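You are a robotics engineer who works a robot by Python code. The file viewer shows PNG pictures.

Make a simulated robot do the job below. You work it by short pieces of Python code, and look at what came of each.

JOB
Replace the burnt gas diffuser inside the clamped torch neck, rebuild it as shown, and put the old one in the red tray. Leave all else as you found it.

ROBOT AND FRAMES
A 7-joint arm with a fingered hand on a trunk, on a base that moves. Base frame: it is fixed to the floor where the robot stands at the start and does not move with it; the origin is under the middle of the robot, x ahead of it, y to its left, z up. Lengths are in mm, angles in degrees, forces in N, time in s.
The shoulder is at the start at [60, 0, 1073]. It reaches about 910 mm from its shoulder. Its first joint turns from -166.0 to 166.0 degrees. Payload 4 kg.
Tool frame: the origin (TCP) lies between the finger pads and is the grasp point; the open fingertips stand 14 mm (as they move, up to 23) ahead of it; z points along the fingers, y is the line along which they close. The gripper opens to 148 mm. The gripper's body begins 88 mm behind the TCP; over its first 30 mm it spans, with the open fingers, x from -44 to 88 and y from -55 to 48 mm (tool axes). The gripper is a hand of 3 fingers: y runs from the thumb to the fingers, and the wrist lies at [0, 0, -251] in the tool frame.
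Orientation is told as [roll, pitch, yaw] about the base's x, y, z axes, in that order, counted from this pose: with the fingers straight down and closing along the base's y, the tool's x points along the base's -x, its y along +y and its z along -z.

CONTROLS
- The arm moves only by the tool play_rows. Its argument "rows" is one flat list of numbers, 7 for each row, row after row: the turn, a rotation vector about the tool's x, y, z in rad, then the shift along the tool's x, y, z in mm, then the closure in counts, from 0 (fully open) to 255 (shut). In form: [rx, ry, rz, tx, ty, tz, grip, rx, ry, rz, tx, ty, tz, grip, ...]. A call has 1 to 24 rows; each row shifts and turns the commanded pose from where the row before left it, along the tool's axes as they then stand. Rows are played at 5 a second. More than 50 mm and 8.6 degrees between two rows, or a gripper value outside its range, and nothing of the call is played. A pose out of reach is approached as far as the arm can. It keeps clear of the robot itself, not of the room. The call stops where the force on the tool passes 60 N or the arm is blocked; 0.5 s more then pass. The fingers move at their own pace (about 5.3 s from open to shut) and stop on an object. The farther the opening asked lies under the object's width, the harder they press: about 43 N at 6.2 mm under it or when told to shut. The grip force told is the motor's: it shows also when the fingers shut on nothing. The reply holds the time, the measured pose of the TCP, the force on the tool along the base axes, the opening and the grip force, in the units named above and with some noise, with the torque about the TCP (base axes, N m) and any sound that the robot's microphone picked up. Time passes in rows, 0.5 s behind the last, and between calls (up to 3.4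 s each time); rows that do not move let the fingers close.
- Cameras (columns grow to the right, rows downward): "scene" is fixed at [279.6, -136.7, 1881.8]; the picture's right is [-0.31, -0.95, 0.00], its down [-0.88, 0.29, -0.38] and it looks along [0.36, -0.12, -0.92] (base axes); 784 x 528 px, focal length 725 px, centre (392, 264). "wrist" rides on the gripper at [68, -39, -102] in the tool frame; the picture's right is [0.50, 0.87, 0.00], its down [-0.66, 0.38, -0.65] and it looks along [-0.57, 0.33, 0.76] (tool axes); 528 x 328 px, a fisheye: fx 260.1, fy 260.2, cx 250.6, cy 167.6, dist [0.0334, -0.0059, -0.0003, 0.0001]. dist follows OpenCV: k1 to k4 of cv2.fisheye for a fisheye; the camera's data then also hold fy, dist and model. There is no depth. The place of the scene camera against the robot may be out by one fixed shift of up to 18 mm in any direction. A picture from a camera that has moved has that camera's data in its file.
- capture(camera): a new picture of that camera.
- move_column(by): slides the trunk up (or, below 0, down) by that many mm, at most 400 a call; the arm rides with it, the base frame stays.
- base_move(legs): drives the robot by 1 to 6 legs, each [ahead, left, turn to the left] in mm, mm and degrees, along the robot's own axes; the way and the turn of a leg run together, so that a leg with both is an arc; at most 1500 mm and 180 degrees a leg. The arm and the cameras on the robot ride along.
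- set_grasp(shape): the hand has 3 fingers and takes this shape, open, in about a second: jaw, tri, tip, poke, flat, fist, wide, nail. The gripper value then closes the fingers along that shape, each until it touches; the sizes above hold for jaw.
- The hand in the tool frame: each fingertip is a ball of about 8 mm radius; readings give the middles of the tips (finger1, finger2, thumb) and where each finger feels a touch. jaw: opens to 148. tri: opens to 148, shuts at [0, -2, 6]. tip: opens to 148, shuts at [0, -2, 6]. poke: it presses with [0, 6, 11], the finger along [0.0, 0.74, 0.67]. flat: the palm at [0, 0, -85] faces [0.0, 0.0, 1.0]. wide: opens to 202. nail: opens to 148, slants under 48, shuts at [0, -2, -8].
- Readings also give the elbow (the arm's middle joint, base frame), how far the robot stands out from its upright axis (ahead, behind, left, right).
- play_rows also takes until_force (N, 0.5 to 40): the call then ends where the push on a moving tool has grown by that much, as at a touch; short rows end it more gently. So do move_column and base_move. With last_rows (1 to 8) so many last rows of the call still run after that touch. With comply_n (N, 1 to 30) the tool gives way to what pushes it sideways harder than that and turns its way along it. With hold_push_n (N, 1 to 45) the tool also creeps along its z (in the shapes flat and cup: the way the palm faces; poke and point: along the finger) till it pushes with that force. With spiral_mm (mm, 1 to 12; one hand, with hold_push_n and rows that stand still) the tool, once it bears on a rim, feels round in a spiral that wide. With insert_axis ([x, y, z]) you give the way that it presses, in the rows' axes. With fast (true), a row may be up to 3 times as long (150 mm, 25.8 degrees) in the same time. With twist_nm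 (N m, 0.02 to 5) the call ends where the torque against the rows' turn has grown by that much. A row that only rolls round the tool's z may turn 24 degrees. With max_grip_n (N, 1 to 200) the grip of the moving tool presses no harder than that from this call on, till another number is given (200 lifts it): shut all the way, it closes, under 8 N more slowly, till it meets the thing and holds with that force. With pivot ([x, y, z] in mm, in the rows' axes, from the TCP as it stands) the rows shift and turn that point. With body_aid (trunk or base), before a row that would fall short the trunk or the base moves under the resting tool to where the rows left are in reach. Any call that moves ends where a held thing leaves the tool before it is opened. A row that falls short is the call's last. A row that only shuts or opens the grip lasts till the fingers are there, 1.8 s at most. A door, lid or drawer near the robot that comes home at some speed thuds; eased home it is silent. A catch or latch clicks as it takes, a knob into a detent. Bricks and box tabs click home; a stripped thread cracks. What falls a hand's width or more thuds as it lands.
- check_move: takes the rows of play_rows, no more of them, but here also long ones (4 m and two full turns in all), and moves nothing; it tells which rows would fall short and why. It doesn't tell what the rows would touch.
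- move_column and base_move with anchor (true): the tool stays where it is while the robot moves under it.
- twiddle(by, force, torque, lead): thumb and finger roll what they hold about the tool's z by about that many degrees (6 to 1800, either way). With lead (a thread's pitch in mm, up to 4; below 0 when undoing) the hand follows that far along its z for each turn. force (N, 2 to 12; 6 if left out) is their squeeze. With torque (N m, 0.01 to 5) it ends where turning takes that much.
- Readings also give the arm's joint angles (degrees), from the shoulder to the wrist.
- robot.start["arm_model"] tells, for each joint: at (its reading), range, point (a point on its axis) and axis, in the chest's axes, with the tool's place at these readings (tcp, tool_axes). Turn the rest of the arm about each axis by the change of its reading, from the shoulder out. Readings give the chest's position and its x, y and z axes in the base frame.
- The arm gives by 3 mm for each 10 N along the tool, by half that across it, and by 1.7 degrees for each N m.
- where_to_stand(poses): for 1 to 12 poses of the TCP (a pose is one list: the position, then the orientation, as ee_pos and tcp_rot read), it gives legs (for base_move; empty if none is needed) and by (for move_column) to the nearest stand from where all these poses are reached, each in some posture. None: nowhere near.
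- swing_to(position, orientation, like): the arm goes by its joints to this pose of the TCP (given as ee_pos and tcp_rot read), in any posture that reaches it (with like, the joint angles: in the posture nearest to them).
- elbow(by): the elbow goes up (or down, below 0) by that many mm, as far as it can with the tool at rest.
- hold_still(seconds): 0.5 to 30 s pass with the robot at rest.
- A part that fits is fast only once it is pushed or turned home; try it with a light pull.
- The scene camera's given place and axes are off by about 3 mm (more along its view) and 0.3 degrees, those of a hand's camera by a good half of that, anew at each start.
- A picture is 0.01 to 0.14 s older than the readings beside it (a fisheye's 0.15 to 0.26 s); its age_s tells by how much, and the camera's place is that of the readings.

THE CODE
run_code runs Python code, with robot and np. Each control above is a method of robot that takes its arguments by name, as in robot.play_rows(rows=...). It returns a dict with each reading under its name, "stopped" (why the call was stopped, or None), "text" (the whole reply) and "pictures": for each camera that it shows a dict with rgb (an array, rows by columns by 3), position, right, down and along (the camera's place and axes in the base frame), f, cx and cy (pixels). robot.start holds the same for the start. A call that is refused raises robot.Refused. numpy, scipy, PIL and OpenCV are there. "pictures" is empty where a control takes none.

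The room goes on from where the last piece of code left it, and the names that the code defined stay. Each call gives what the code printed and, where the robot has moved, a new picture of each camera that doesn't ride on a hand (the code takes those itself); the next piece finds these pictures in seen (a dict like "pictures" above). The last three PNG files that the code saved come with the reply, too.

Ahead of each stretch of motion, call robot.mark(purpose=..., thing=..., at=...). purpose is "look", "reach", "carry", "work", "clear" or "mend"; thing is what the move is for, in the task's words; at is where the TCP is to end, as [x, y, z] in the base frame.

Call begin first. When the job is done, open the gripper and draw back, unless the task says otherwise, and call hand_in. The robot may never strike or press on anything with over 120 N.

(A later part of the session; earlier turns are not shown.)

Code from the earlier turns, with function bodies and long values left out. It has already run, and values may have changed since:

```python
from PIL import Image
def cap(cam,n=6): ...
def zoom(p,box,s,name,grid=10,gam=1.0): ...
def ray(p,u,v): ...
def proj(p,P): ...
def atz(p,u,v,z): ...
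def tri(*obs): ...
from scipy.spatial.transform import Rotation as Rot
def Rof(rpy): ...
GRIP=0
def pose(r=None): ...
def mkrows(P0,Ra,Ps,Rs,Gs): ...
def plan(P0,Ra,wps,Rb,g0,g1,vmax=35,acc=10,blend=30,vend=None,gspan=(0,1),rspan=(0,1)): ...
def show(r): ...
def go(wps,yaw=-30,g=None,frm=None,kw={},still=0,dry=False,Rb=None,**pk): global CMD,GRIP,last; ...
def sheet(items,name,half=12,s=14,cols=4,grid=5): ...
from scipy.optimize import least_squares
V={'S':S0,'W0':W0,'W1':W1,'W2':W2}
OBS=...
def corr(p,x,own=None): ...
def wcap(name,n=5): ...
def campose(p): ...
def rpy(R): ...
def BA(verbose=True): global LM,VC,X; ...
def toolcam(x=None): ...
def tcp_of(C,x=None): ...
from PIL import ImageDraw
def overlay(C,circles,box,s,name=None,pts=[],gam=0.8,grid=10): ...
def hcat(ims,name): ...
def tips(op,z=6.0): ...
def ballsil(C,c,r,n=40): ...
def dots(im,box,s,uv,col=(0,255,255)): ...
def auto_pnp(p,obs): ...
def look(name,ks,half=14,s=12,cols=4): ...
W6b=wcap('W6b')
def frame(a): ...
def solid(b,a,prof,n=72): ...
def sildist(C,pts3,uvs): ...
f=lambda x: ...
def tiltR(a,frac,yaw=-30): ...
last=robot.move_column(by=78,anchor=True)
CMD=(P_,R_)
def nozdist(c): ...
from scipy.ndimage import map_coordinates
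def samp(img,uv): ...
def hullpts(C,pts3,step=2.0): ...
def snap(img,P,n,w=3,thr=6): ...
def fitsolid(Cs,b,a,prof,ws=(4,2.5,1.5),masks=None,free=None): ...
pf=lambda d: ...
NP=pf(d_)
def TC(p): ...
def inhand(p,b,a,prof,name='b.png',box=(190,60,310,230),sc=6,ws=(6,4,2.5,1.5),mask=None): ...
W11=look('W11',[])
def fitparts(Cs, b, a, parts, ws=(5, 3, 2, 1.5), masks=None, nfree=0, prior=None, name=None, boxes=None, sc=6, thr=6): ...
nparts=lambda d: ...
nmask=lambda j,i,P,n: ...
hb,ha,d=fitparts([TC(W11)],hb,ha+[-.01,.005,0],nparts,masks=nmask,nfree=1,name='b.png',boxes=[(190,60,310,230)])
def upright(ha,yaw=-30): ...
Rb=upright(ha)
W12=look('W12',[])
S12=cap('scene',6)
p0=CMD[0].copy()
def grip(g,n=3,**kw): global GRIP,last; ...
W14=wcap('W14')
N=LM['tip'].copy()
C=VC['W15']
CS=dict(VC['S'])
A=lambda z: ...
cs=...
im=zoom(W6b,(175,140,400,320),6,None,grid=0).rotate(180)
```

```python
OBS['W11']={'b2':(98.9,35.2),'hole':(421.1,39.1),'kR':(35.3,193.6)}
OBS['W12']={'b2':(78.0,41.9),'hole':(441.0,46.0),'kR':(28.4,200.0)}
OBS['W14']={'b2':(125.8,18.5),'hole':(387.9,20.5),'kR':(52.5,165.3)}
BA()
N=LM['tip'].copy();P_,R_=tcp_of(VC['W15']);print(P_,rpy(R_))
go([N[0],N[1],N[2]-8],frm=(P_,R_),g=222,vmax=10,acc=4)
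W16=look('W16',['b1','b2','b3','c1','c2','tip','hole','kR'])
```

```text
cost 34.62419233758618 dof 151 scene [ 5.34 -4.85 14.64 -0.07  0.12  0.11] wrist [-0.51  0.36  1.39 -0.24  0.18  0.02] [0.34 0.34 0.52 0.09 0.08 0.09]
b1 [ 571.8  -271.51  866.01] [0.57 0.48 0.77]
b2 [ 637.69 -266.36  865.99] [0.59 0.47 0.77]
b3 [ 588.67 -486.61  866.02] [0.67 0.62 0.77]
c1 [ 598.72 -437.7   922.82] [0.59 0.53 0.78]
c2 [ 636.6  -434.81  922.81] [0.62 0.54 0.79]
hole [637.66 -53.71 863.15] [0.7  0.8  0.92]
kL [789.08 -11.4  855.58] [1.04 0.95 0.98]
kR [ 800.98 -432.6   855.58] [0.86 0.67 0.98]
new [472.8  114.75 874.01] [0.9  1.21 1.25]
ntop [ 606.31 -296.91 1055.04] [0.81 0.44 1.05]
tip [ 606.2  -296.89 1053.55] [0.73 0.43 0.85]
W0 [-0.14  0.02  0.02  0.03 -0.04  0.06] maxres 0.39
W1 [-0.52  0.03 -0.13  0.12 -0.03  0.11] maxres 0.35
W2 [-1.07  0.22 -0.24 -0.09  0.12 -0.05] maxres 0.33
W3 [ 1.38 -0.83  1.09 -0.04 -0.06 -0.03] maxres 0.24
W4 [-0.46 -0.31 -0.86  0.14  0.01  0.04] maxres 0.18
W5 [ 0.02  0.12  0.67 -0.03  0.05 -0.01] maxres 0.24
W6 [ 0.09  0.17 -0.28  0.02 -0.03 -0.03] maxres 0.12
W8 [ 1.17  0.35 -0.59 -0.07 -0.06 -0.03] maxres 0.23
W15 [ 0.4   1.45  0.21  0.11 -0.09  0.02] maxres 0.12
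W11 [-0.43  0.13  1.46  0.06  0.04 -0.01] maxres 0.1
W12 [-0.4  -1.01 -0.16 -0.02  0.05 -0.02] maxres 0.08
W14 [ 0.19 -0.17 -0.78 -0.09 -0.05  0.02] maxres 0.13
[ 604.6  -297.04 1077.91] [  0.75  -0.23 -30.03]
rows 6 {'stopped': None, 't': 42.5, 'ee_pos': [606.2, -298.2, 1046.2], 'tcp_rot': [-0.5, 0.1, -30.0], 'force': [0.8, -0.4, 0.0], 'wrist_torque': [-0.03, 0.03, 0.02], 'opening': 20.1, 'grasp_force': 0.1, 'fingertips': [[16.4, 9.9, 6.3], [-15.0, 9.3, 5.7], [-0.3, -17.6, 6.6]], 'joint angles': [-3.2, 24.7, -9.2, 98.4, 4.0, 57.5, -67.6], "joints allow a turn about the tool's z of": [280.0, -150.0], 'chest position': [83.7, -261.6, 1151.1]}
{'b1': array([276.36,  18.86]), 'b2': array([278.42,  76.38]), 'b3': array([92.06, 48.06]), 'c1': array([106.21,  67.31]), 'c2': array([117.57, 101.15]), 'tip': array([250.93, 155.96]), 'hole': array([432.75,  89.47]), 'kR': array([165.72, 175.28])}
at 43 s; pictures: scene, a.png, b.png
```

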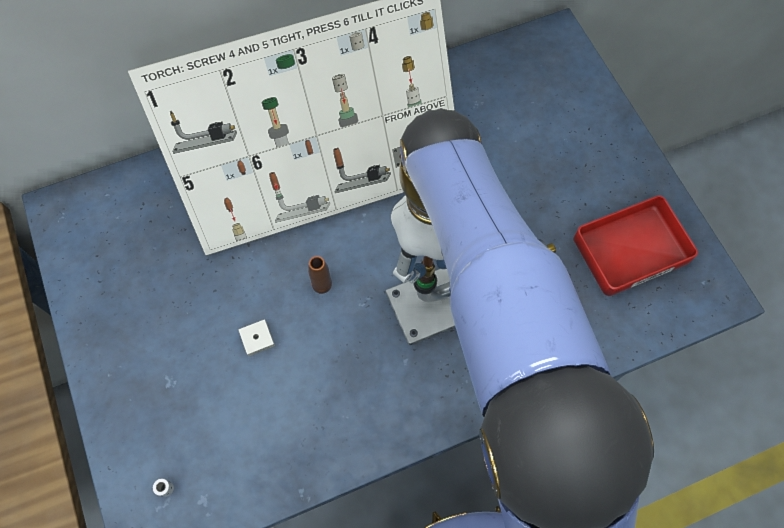

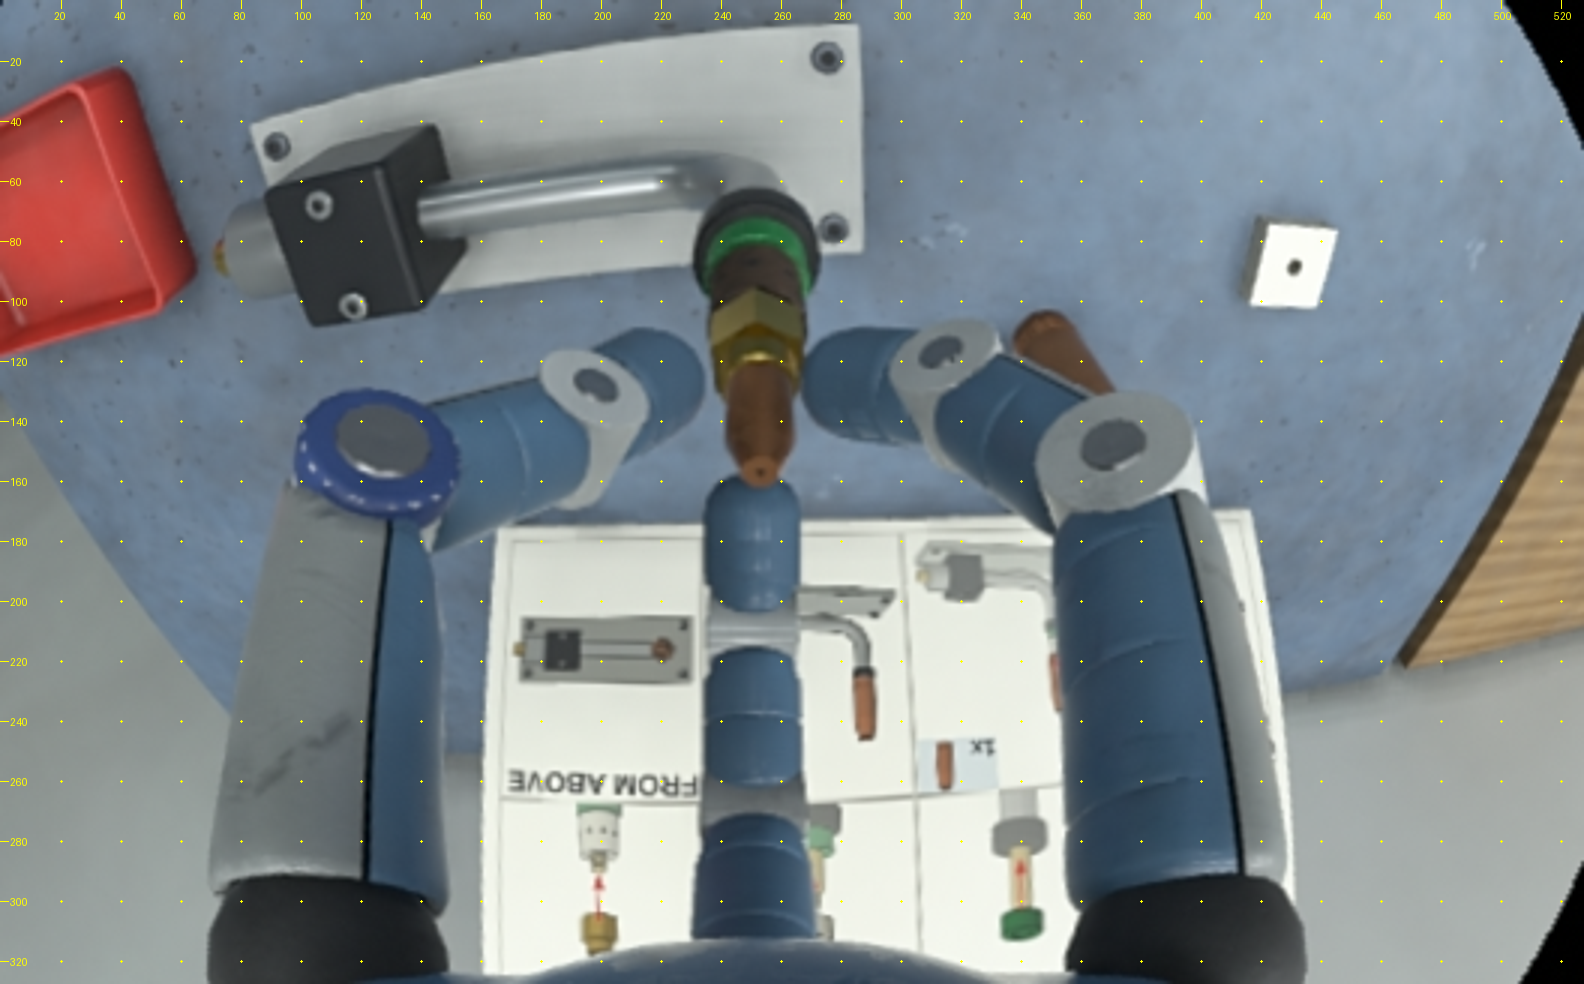

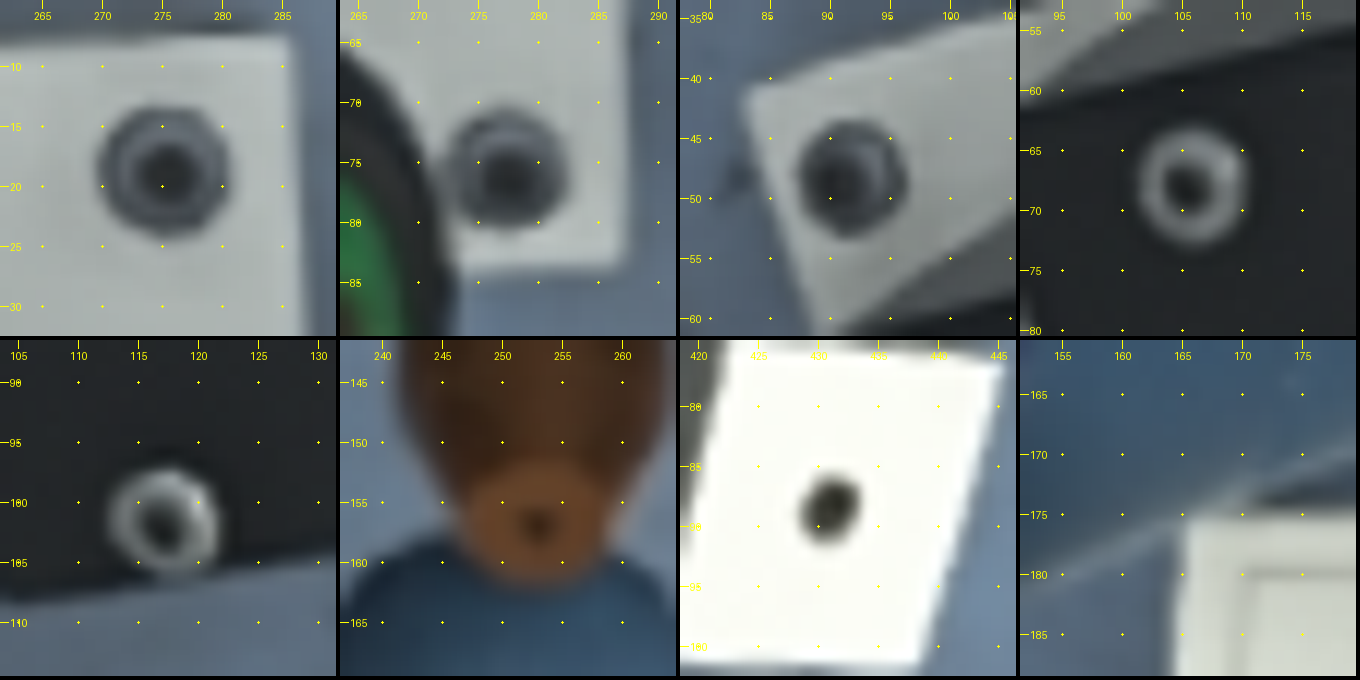

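```python
OBS['W16']={'b1':(275.4,19.0),'b2':(277.5,76.4),'b3':(90.9,48.9),'c1':(105.4,68.2),'c2':(116.9,102.1),'tip':(252.9,156.9),'hole':(431.0,88.5)}
BA(False)
N=LM['tip'].copy();P_,R_=tcp_of(VC['W16']);print(N,P_,rpy(R_),R_.T@(N-P_))
def track(p,k,C0=None,rad=7.5,refs=None):
    C=C0 or corr(p,X);L=LM[k]
    dv=lambda c:(L-c['position'])/np.linalg.norm(L-c['position'])
    cand=[v for v in OBS if v[0]!='S' and k in OBS[v]] if refs is None else refs
    v=min(cand,key=lambda v:np.linalg.norm(VC[v]['position']-C['position']));Cr=VC[v]
    g=np.linspace(-rad,rad,15);gx,gy=np.meshgrid(g,g);m=gx**2+gy**2<=rad**2;P=L+np.c_[gx[m],gy[m],0*gx[m]]
    ur=proj(Cr,P)+np.array(OBS[v][k])-proj(Cr,L)
    T=map_coordinates(V[v]['rgb'].mean(2),[ur[:,1],ur[:,0]],order=1,mode='nearest');T=(T-T.mean())/T.std()
    u=proj(C,P);I=p['rgb'].mean(2);best=np.zeros(2)
    c=proj(C,L)
    if not(3<c[0]<524 and 3<c[1]<324): return c,0
    for w,st in((6,1),(1,0.25),(0.25,0.05)):
        d=np.array(np.meshgrid(np.arange(-w,w+1e-6,st),np.arange(-w,w+1e-6,st))).reshape(2,-1).T+best
        Q=u[None]+d[:,None];S_=map_coordinates(I,[Q[...,1],Q[...,0]],order=1,mode='nearest')
        sc=((S_-S_.mean(1,keepdims=True))*T).mean(1)/(S_.std(1)+1e-6);best=d[sc.argmax()]
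    return c+best,sc.max()
def locate(p,ks=('b1','b2','b3','c1','c2','hole'),extra={},verbose=True):
    obs={}
    for k in ks:
        uv,sc=track(p,k)
        if sc>0.9: obs[k]=tuple(uv)
    obs.update(extra)
    C,s=auto_pnp(p,obs);P,R=tcp_of(C)
    if verbose: print('located',P,rpy(R),list(obs),'maxres',np.abs(s.fun[6:]).max().round(2)/4)
    C['obs']=obs
    return C
robot.mark(purpose='work',thing='contact tip (unscrew it)',at=[N[0],N[1],1053])
last=robot.twiddle(by=-360,force=8,lead=-1.25);print(last['text'])
W17=look('W17',[]);C17=locate(W17)
hcat([zoom(p,(215,80,290,175),10,None,gam=0.7) for p in(W16,W17)],'b.png')
```

```text
[ 606.35 -296.71 1053.48] [ 606.73 -297.59 1047.74] [ -0.09   0.21 -30.07] [ 0.79  0.56 -5.74]
t: 72.7
ee_pos: [605.7, -297.2, 1046.8]
tcp_rot: [-0.7, -0.1, -29.4]
force: [0.0, -1.7, -0.3]
mean force: [-0.37, -0.03, -0.15]
wrist_torque: [-0.01, 0.01, 0.05]
opening: 15.8
grasp_force: 0.1
shape: tip
fingertips: [[12.3, 6.9, 6.2], [-13.1, 7.5, 6.1], [-0.3, -15.6, 5.1]]
joint angles: [18.7, 25.4, 19.3, 98.4, -10.3, 58.2, -56.4]
elbow: [317.1, -307.5, 1439.8]
trunk travel left (down, up): [-586.0, 4.0]
robot x, y, heading: [84.5, -263.3, -0.5]
stands out: [580.0, 332.0, 330.0, 313.0]
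chest position: [83.7, -261.8, 1151.3]
chest axes: [[1.0, -0.0046, -0.0001], [0.0046, 1.0, 0.0], [0.0001, 0.0, 1.0]]
fingers rolled: -360.0
strokes: 4
{}
located [ 605.84 -296.46 1048.24] [ -0.62   0.04 -29.44] ['b1', 'b2', 'b3', 'c1', 'c2', 'hole'] maxres 0.2025
at 73 s; pictures: scene, a.png, b.png
```

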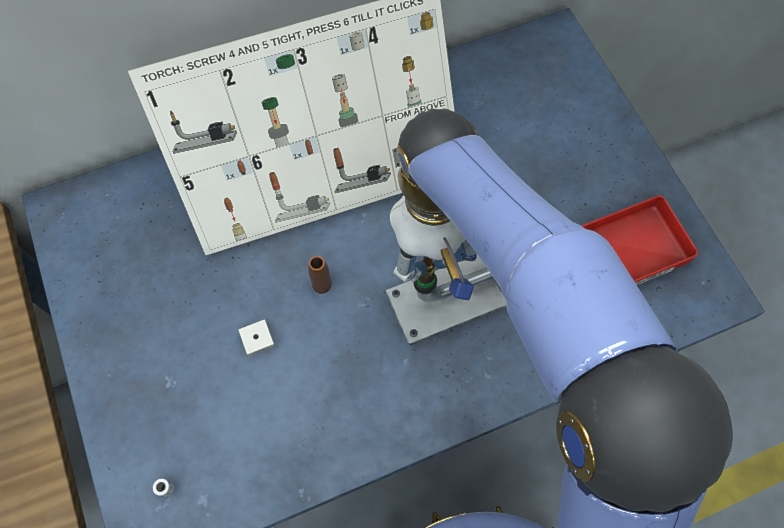

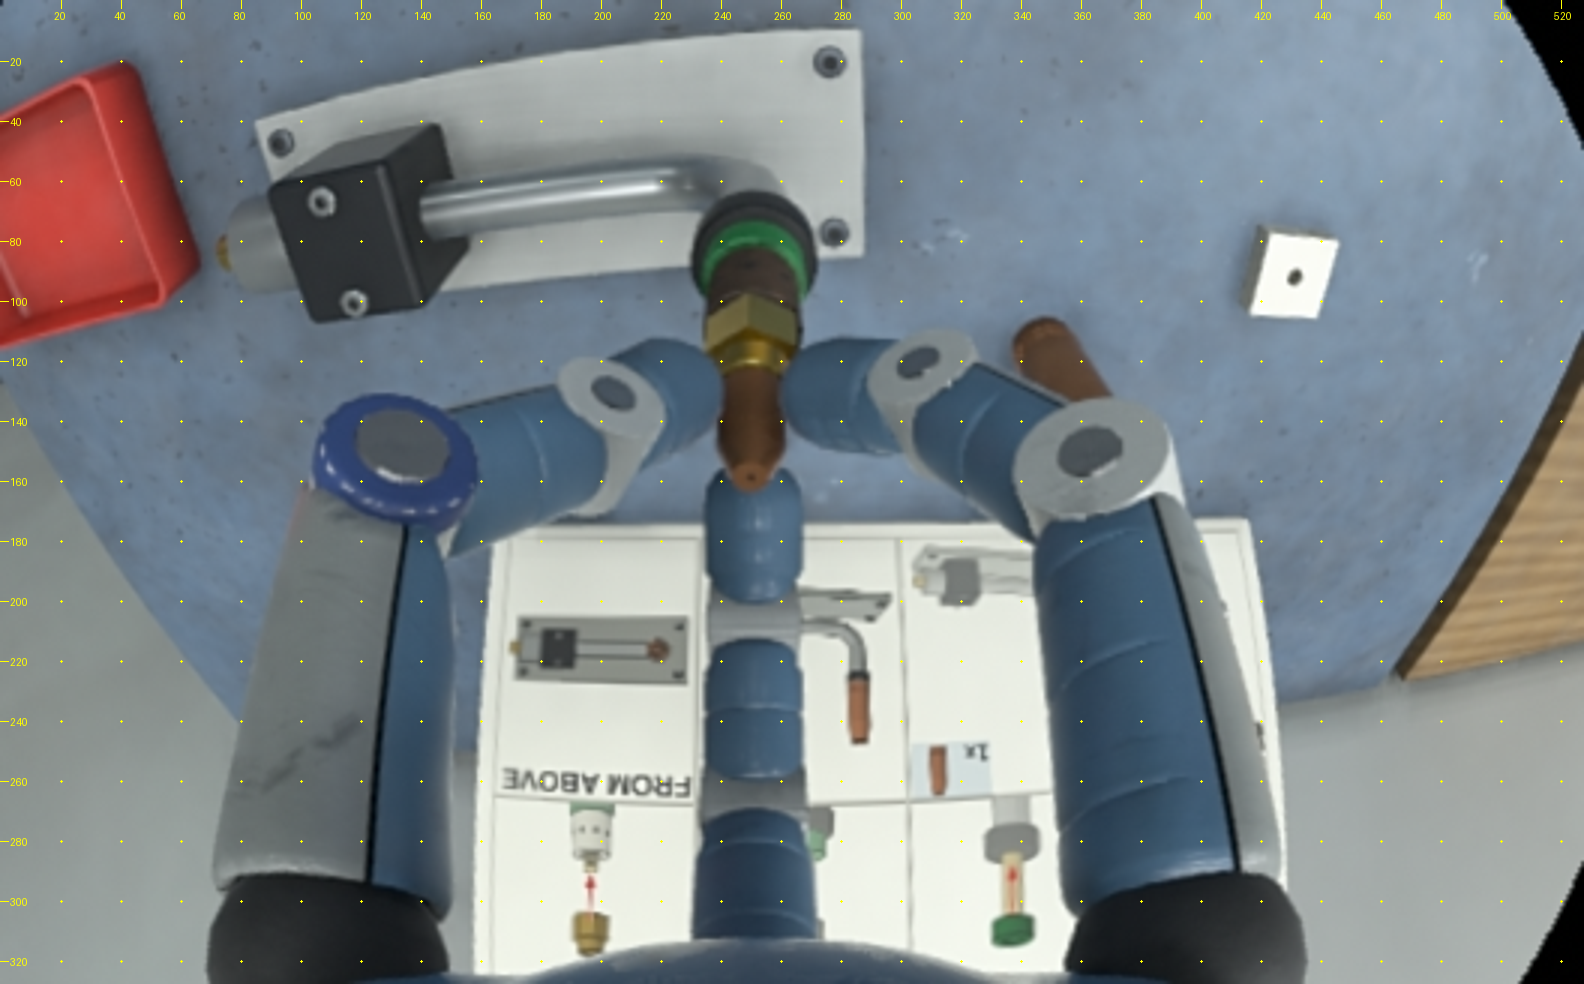

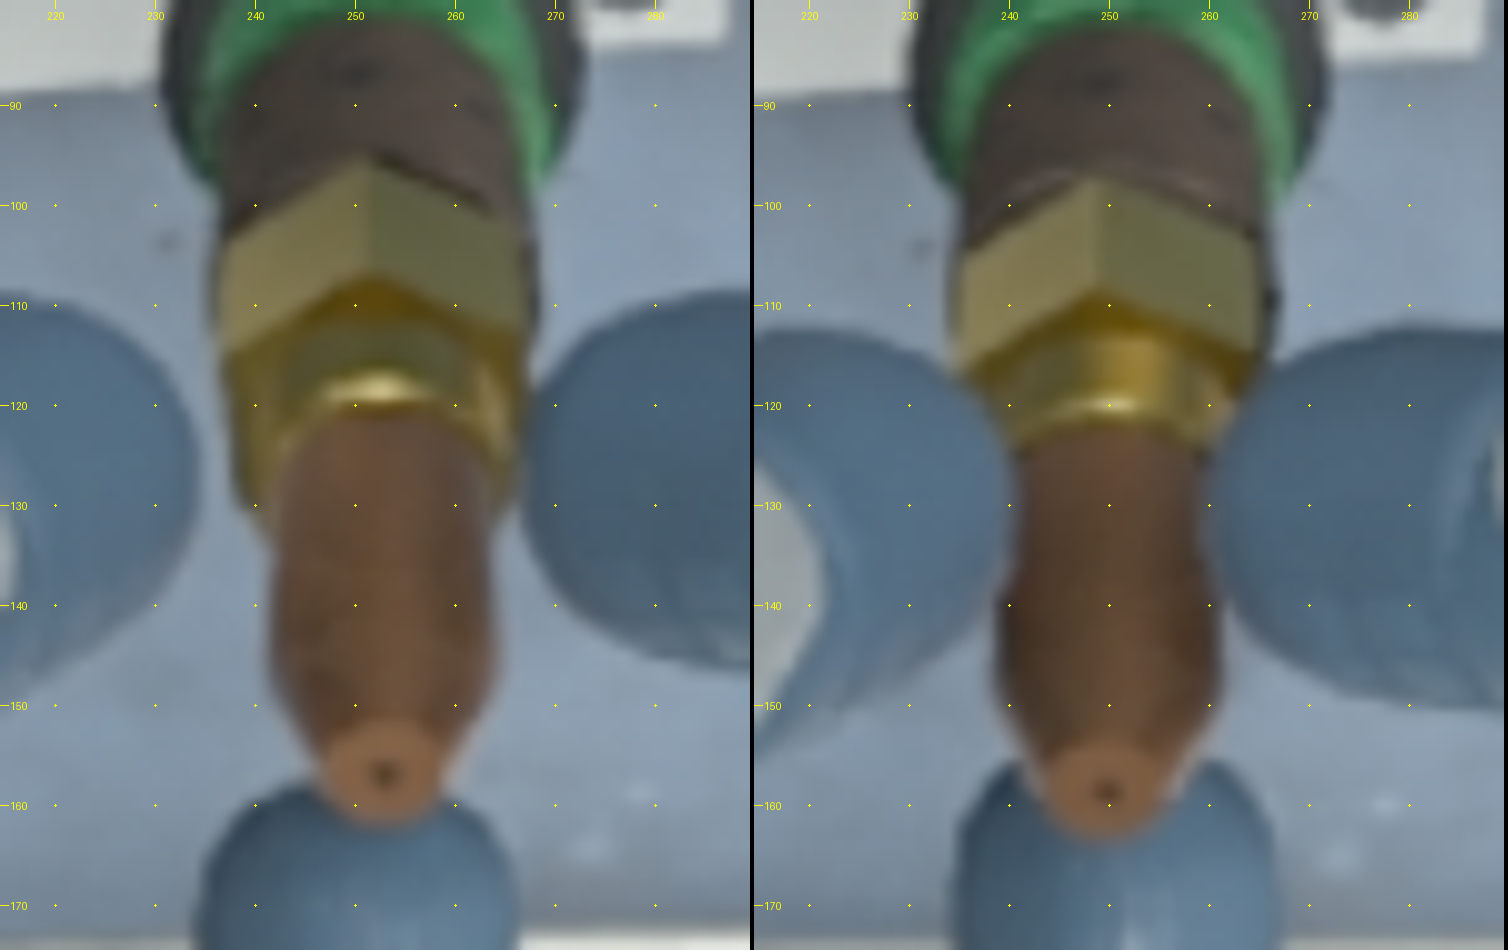

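```python
C16=VC['W16']
def onaxis(C,u,v,dx=0,dy=0):
    f=lambda z:proj(C,[N[0]+dx,N[1]+dy,z[0]])[1]-v
    z=least_squares(f,[1000.]).x[0];return round(z,2),round(u-proj(C,[N[0]+dx,N[1]+dy,z])[0],2)
def unwrap(C,r,z0=960,z1=1060,s=10):
    z=np.arange(z1,z0,-1/s);th=np.radians(np.linspace(100,260,int(2.8*r*s)))
    P=np.stack(np.broadcast_arrays(N[0]+r*np.cos(th)[None],N[1]+r*np.sin(th)[None],z[:,None]),-1)
    a=np.clip(samp(C['rgb'],proj(C,P)),0,255)/255
    im=Image.fromarray((a**0.65*255).astype(np.uint8));d=ImageDraw.Draw(im)
    for zz in range(z0,z1,5): d.line([0,(z1-zz)*s,8,(z1-zz)*s],fill=(255,255,0));d.text((10,(z1-zz)*s-5),str(zz),fill=(255,255,0))
    return im
print(onaxis(C16,252.9,156.9),onaxis(C17,249.8,158.6))
print('hex top',onaxis(C16,251.3,106.5,-10),onaxis(C17,249,108.2,-10))
print('diff hole',onaxis(C16,250.5,86.7,-10.3),onaxis(C17,249,87.7,-10.3))
hcat([unwrap(C16,10),unwrap(C17,10),unwrap(C16,5.5),unwrap(C17,5.5),unwrap(C16,15.5),unwrap(C17,15.5)],'a.png')
```

```text
(np.float64(1053.56), np.float64(0.14)) (np.float64(1054.24), np.float64(-0.43))
hex top (np.float64(1021.74), np.float64(-0.98)) (np.float64(1022.46), np.float64(-1.85))
diff hole (np.float64(994.76), np.float64(-1.4)) (np.float64(994.56), np.float64(-2.09))
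at 73 s; pictures: a.png
```

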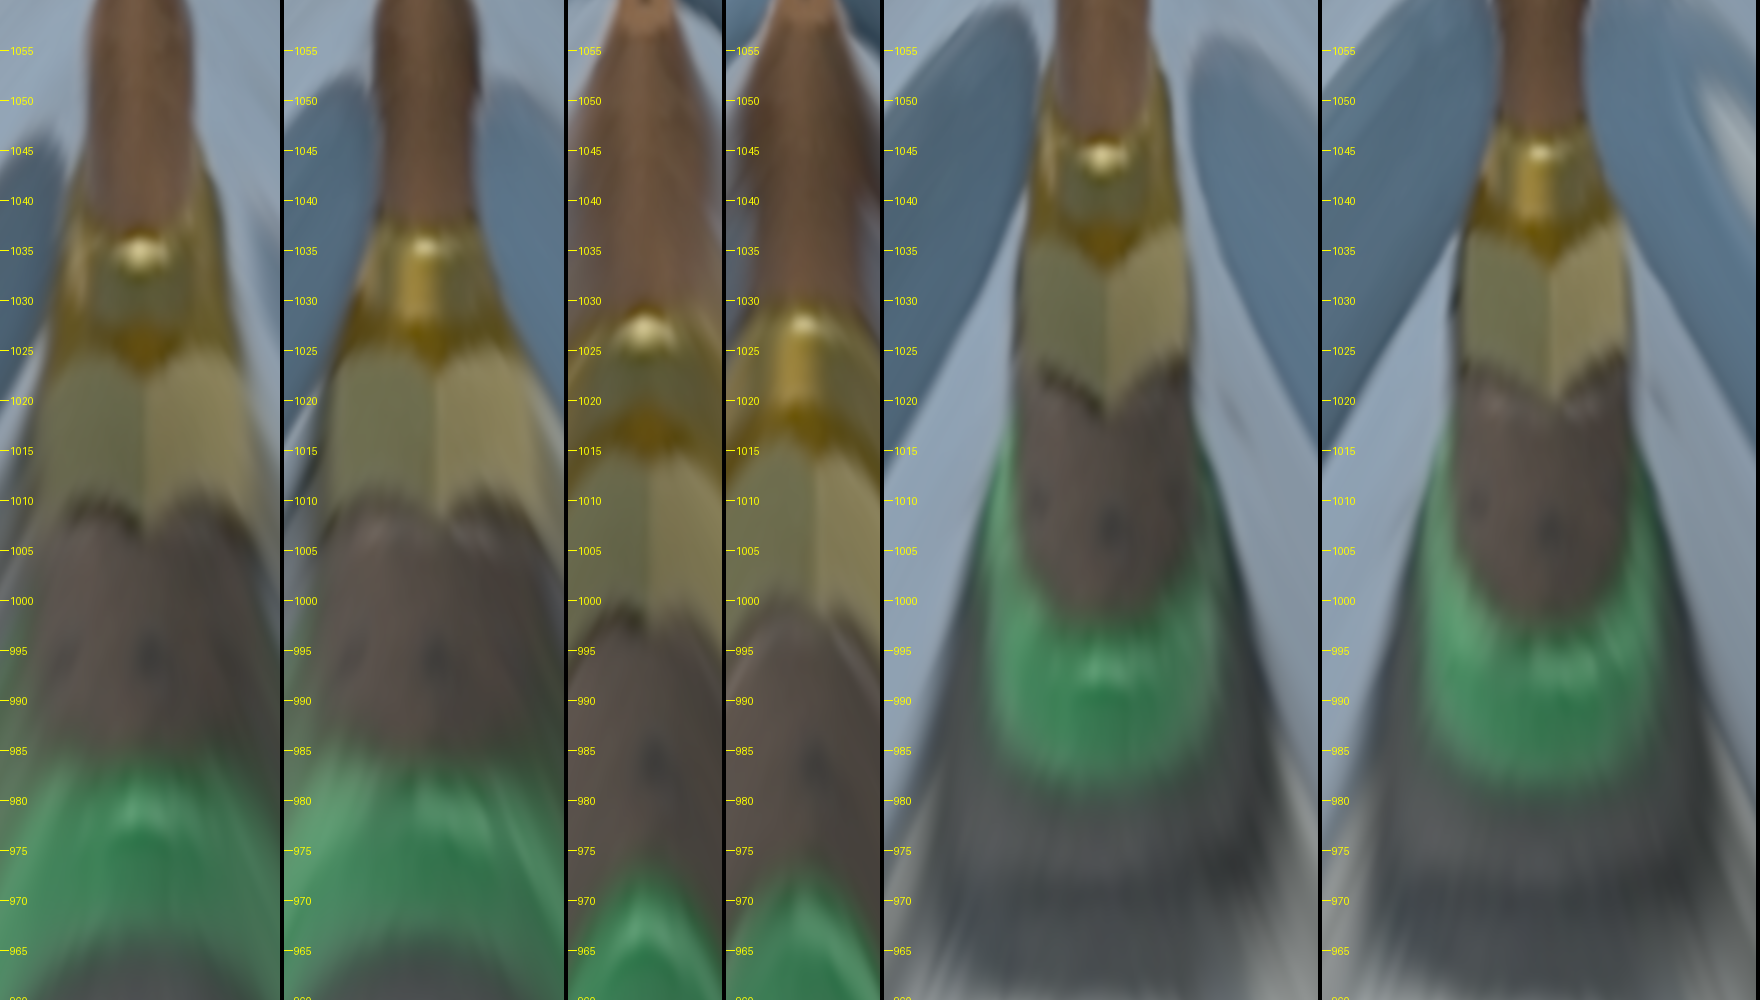

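```python
robot.mark(purpose='work',thing='tip holder with the contact tip in it (unscrew)',at=[N[0],N[1],1054])
last=robot.twiddle(by=-1800,force=6,lead=-1.0);print(last['text'])
W18=look('W18',[]);C18=locate(W18)
hcat([zoom(p,(215,70,290,175),9,None,gam=0.7) for p in(W17,W18)],'b.png')
```

```text
t: 138.4
ee_pos: [606.8, -296.1, 1050.5]
tcp_rot: [1.1, 0.7, 101.0]
force: [-0.1, -0.3, 0.6]
mean force: [-0.29, 0.07, -0.33]
wrist_torque: [-0.02, -0.03, 0.01]
opening: 15.0
grasp_force: 0.1
shape: tip
fingertips: [[14.0, 8.2, 5.9], [-14.1, 8.1, 6.3], [-0.3, -16.1, 5.5]]
joint angles: [40.6, 33.5, 51.1, 97.6, -29.5, 64.1, -171.7]
elbow: [321.5, -376.7, 1418.6]
trunk travel left (down, up): [-587.0, 3.0]
robot x, y, heading: [84.5, -263.3, -0.5]
stands out: [598.0, 332.0, 330.0, 313.0]
chest position: [83.7, -261.8, 1151.8]
chest axes: [[1.0, -0.0046, -0.0001], [0.0046, 1.0, 0.0], [0.0001, 0.0, 1.0]]
fingers rolled: -1030.0
strokes: 7
{}
located [ 606.62 -296.47 1050.11] [  0.95   0.83 101.18] ['b2'] maxres 0.0675
at 138 s; pictures: scene, a.png, b.png
```

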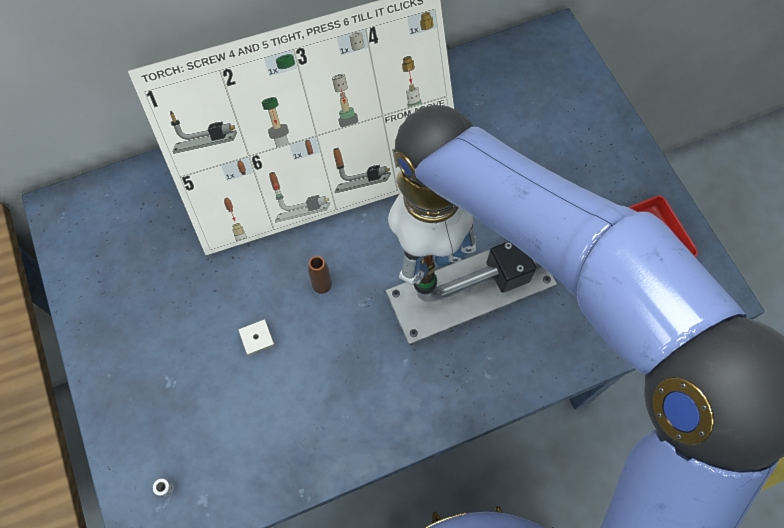

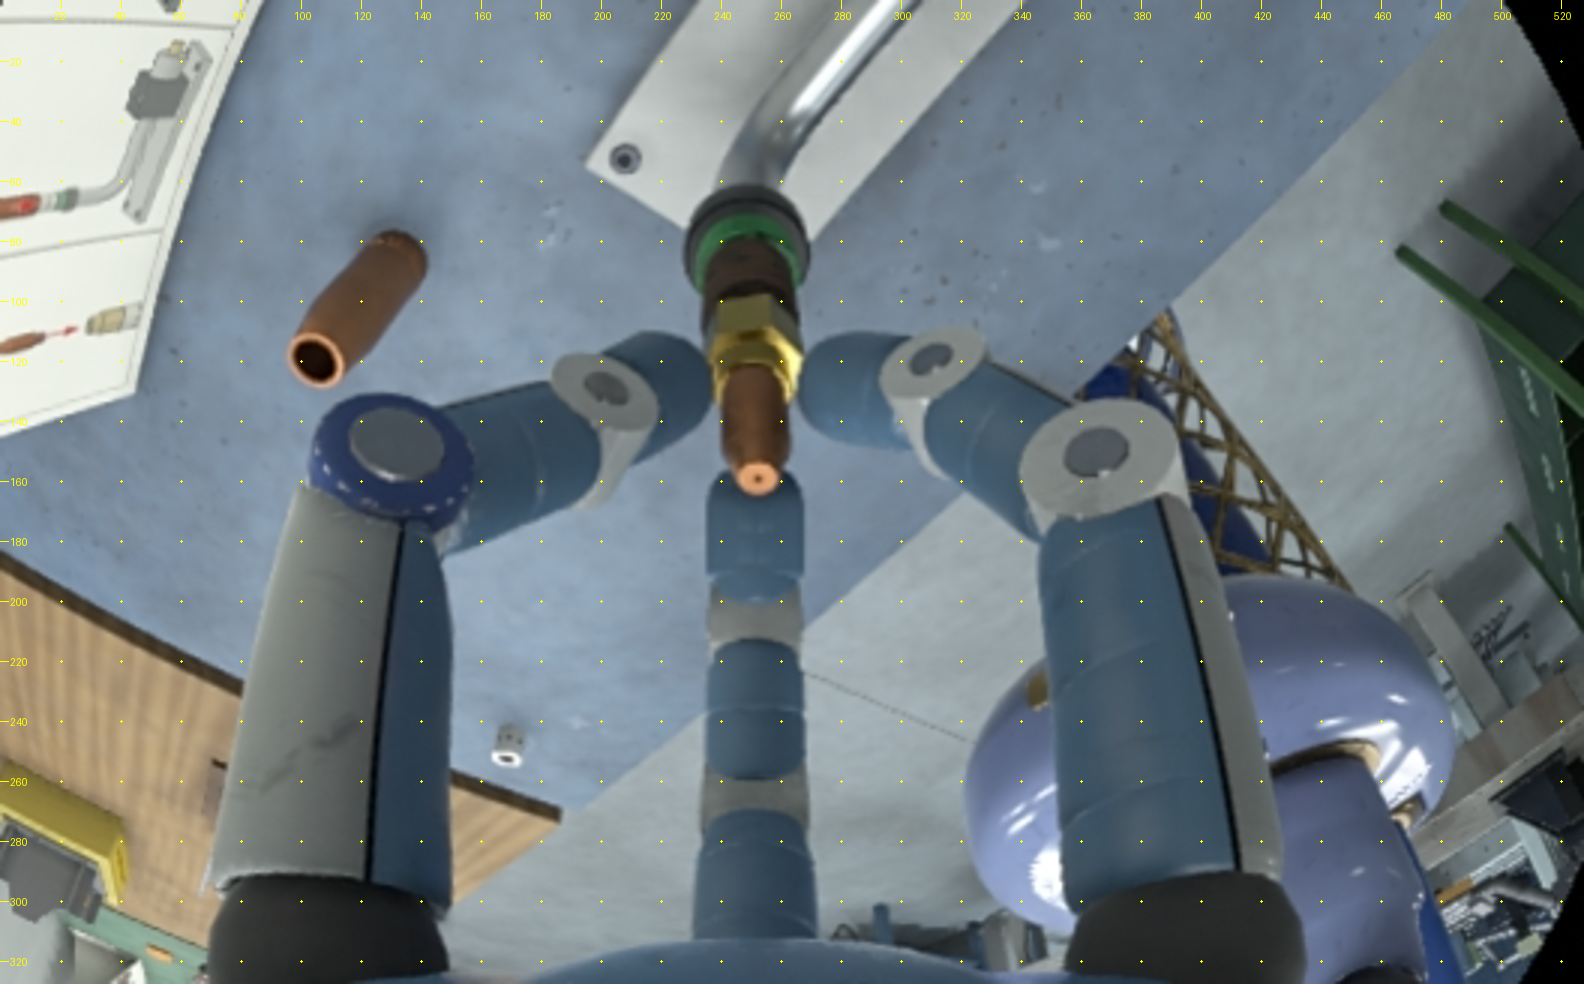

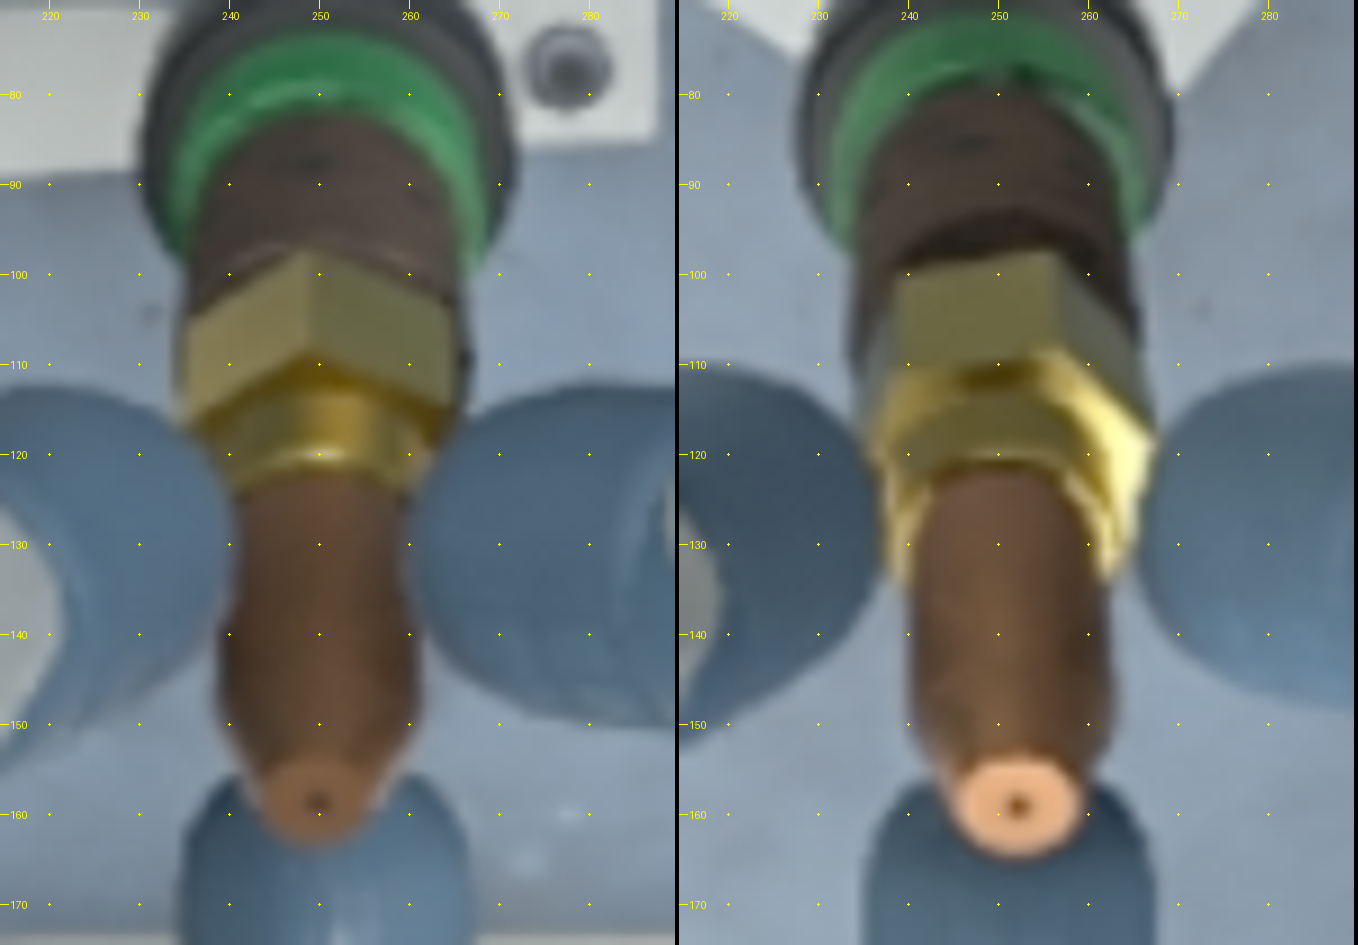

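```python
def rollto(yaw,P_,R_,Pt=None,g=None,step=22,kw={}):
    global last,CMD,GRIP
    g=GRIP if g is None else g
    d=rpy(R_)[2]-yaw;n=int(np.ceil(abs(d)/step))
    rows=[0,0,float(np.radians(d/n)),0,0,0,g]*n
    R1=R_@Rot.from_rotvec([0,0,np.radians(d)]).as_matrix();Pt=P_ if Pt is None else np.array(Pt,float)
    rows+=mkrows(P_,R1,[Pt],[Rof([0,0,yaw])],[g])
    last=robot.play_rows(rows=rows,**kw);GRIP=g;CMD=(Pt,Rof([0,0,yaw]));show(last)
P_,R_=tcp_of(C18)
rollto(-75,P_,R_,[N[0],N[1],P_[2]],g=228)
W19=wcap('W19');C19=locate(W19)
last=robot.twiddle(by=-1800,force=6,lead=-1.0);print(last['text'])
W20=look('W20',[]);C20=locate(W20)
hcat([zoom(p,(215,70,290,175),9,None,gam=0.7) for p in(W19,W20)],'b.png')
```

```text
{'stopped': None, 't': 140.9, 'ee_pos': [607.0, -296.8, 1049.9], 'tcp_rot': [-0.3, -0.1, -75.0], 'force': [0.3, -0.3, -0.4], 'wrist_torque': [0.02, 0.01, 0.03], 'opening': 14.9, 'grasp_force': 0.0, 'fingertips': [[14.0, 8.2, 5.9], [-14.1, 8.1, 6.3], [-1.0, -16.1, 5.4]], 'joint angles': [13.7, 24.6, 12.4, 98.2, -6.2, 57.9, -14.3], "joints allow a turn about the tool's z of": [240.0, -200.0], 'chest position': [83.7, -261.7, 1151.8]}
located [ 606.86 -296.85 1050.54] [ -0.14  -0.07 -75.09] ['b1', 'b2'] maxres 0.2875
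t: 148.9
ee_pos: [606.3, -296.1, 1054.7]
tcp_rot: [0.2, 0.1, 105.1]
force: [0.6, 0.4, -0.1]
wrist_torque: [-0.02, 0.03, -0.01]
opening: 6.7
grasp_force: 5.3
shape: tip
fingertips: [[11.5, 5.6, 5.8], [-8.8, 5.6, 6.3], [-0.8, -11.0, 5.7]]
touch: [[6.4, 2.7, 5.2], [-4.2, 3.9, 5.8], [0.0, -5.5, 5.9]]
joint angles: [47.9, 38.4, 63.0, 98.0, -37.1, 67.4, -170.1]
elbow: [316.9, -406.4, 1405.3]
trunk travel left (down, up): [-586.0, 4.0]
robot x, y, heading: [84.5, -263.3, -0.5]
stands out: [602.0, 332.0, 330.0, 313.0]
chest position: [83.7, -261.8, 1151.8]
chest axes: [[1.0, -0.0046, -0.0001], [0.0046, 1.0, 0.0], [0.0001, 0.0, 1.0]]
fingers rolled: -180.0
strokes: 2
stopped: it has come off its thread and is still held
{}
located [ 606.49 -295.76 1055.68] [  0.19   0.29 105.12] ['b2'] maxres 0.115
at 149 s; pictures: scene, a.png, b.png
```

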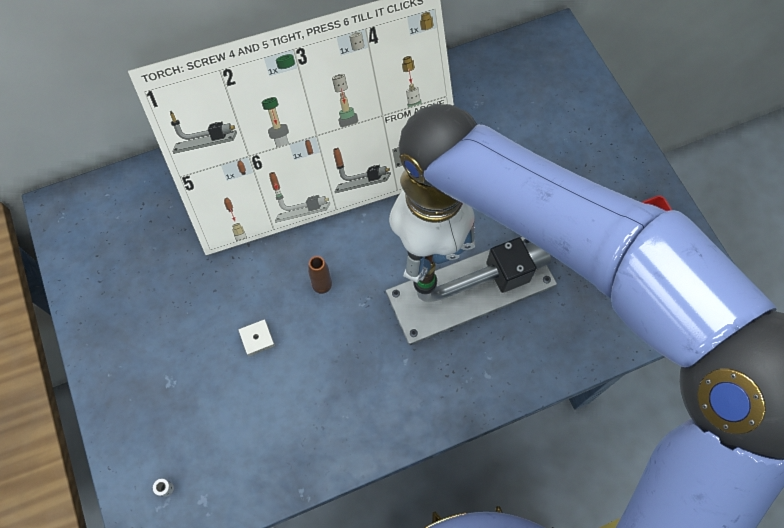

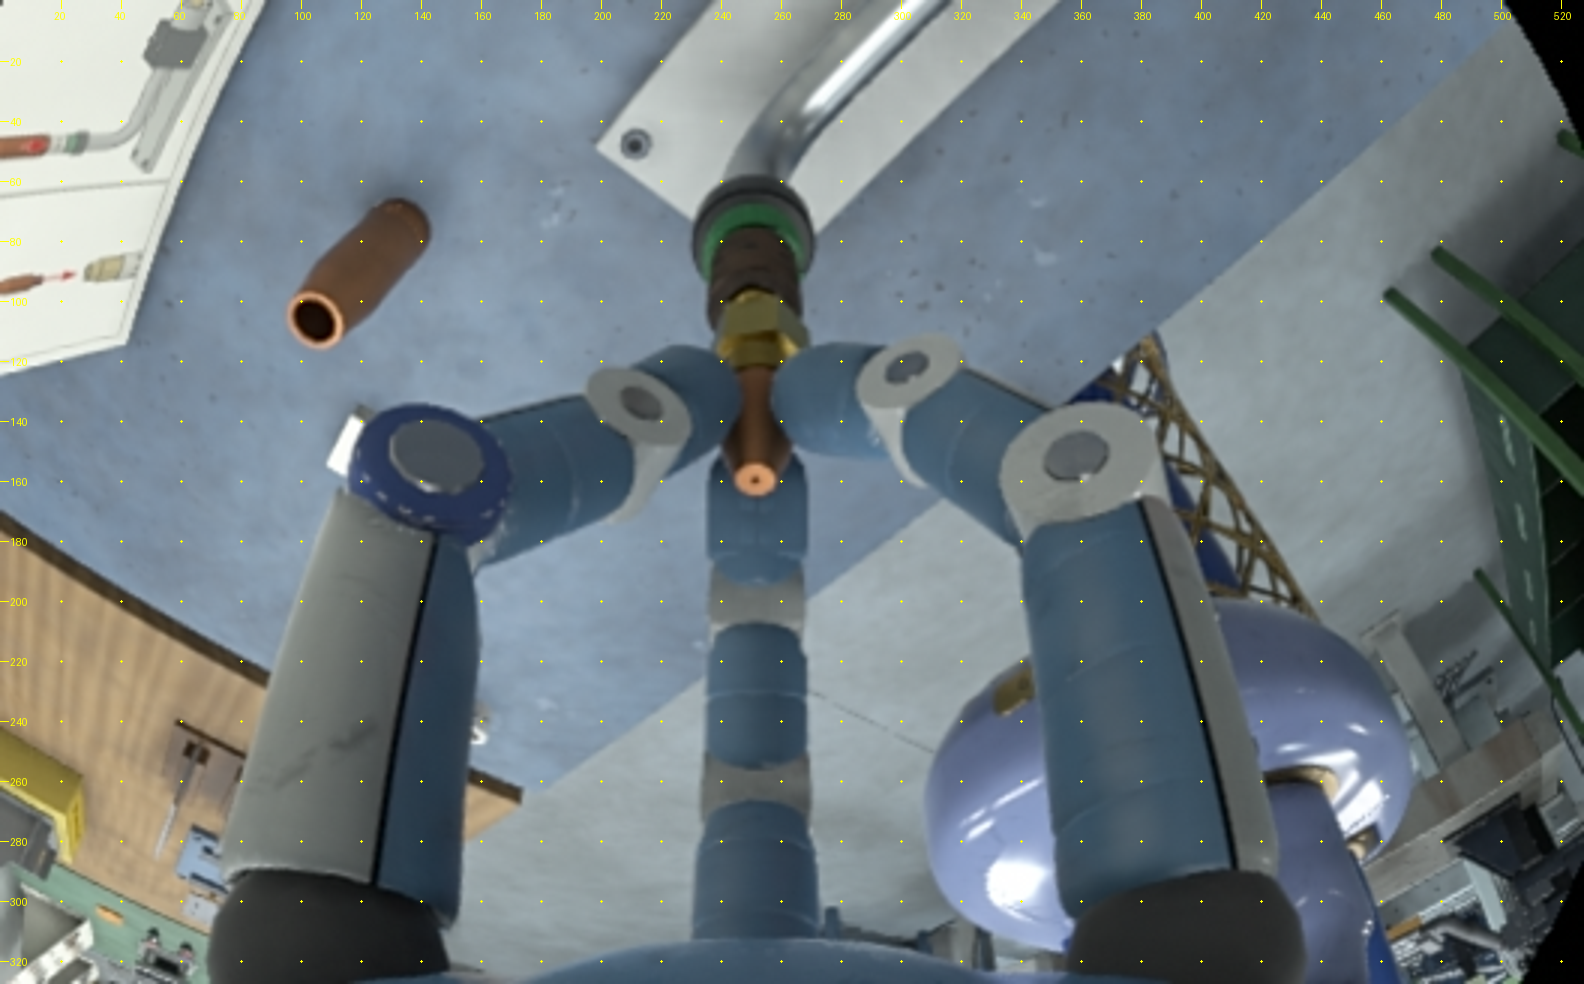

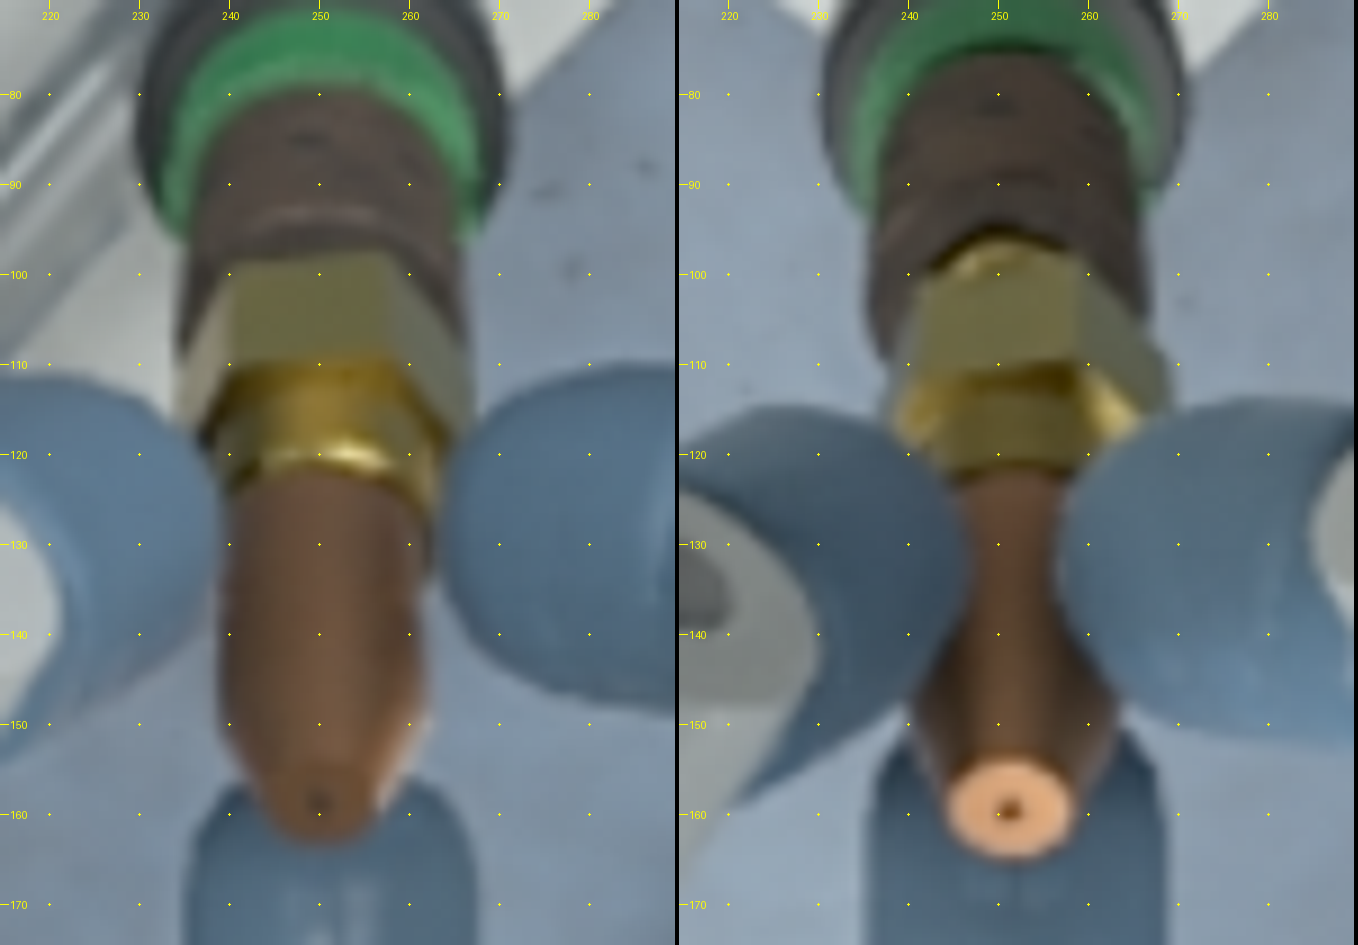

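```python
GRIP=255
P_,R_=tcp_of(C20)
robot.mark(purpose='carry',thing='tip holder with the contact tip, to stand it on the bench',at=[545,-150,892])
go([[P_[0],P_[1],1092],[560,-190,1060],[545,-150,975],[545,-150,906]],frm=(P_,R_),g=255,vmax=22,acc=4,blend=40,rspan=(0.06,0.85),kw=dict(max_grip_n=6),dry=True)
def plan(P0,Ra,wps,Rb,g0,g1,vmax=35,acc=10,blend=30,vend=None,gspan=(0,1),rspan=(0,1),wmax=7.8):
    pts=[np.array(P0,float)]+[np.array(w,float) for w in wps]
    path=[pts[0]]
    for i in range(1,len(pts)-1):
        a,b,c=pts[i-1],pts[i],pts[i+1]
        la=np.linalg.norm(b-a);lc=np.linalg.norm(c-b)
        da=min(blend,la*(0.5));dc=min(blend,lc*(0.5))
        A=b+(a-b)/la*da;C=b+(c-b)/lc*dc
        for t in np.linspace(0,1,12): path.append((1-t)**2*A+2*t*(1-t)*b+t*t*C)
    path.append(pts[-1]);path=np.array(path)
    s=np.r_[0,np.cumsum(np.linalg.norm(np.diff(path,axis=0),axis=1))];L=max(s[-1],1e-6)
    rv=Rot.from_matrix(Ra.T@Rb).as_rotvec();ang=np.degrees(np.linalg.norm(rv))
    ss=np.linspace(0,L,400);v=np.minimum(vmax,np.minimum(np.sqrt(2*acc*ss+1),np.sqrt(2*acc*(L-ss)+1)))
    T=np.r_[0,np.cumsum(np.diff(ss)/((v[1:]+v[:-1])/2))]
    n=max(1,int(np.ceil(T[-1])),int(np.ceil(ang/wmax/(rspan[1]-rspan[0]))))
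    fr=np.arange(1,n+1)/n
    sk=np.interp(fr*T[-1],T,ss)
    Ps=[np.array([np.interp(x,s,path[:,j]) for j in range(3)]) for x in sk]
    Rs=[Ra@Rot.from_rotvec(rv*np.clip((x-rspan[0])/(rspan[1]-rspan[0]),0,1)).as_matrix() for x in fr]
    Gs=[g0+(g1-g0)*np.clip((x-gspan[0])/max(gspan[1]-gspan[0],1e-6),0,1) for x in fr]
    return Ps,Rs,Gs
go([[P_[0],P_[1],1092],[560,-190,1060],[545,-150,975],[545,-150,906]],frm=(P_,R_),g=255,vmax=20,acc=4,blend=40,rspan=(0.14,0.9),kw=dict(max_grip_n=6))
W21=look('W21',[])
zoom(W21,(215,80,290,175),10,'b.png',gam=0.7)
```

```text
41 every row is in reach
fingertips at the last pose, as now bent (base frame): [[541.0, -166.0, 1012.0], [561.0, -163.0, 1012.0], [555.0, -181.0, 1012.0]]
rows 23 {'stopped': None, 't': 153.9, 'ee_pos': [545.1, -149.3, 905.2], 'tcp_rot': [0.2, 0.0, -29.9], 'force': [-0.4, 0.5, -0.4], 'wrist_torque': [-0.02, -0.01, 0.01], 'opening': 7.1, 'grasp_force': 5.8, 'fingertips': [[11.5, 5.6, 5.8], [-8.8, 5.6, 6.3], [-0.8, -11.0, 5.7]], 'touch': [[6.2, 3.2, 5.6], [-3.3, 3.8, 6.0], [0.3, -5.9, 6.4]], 'joint angles': [5.5, 35.9, 26.0, 115.4, -26.8, 34.3, -21.7], "joints allow a turn about the tool's z of": [270.0, -180.0], 'chest position': [83.7, -261.8, 1151.3]}
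{}
at 154 s; pictures: scene, a.png, b.png
```

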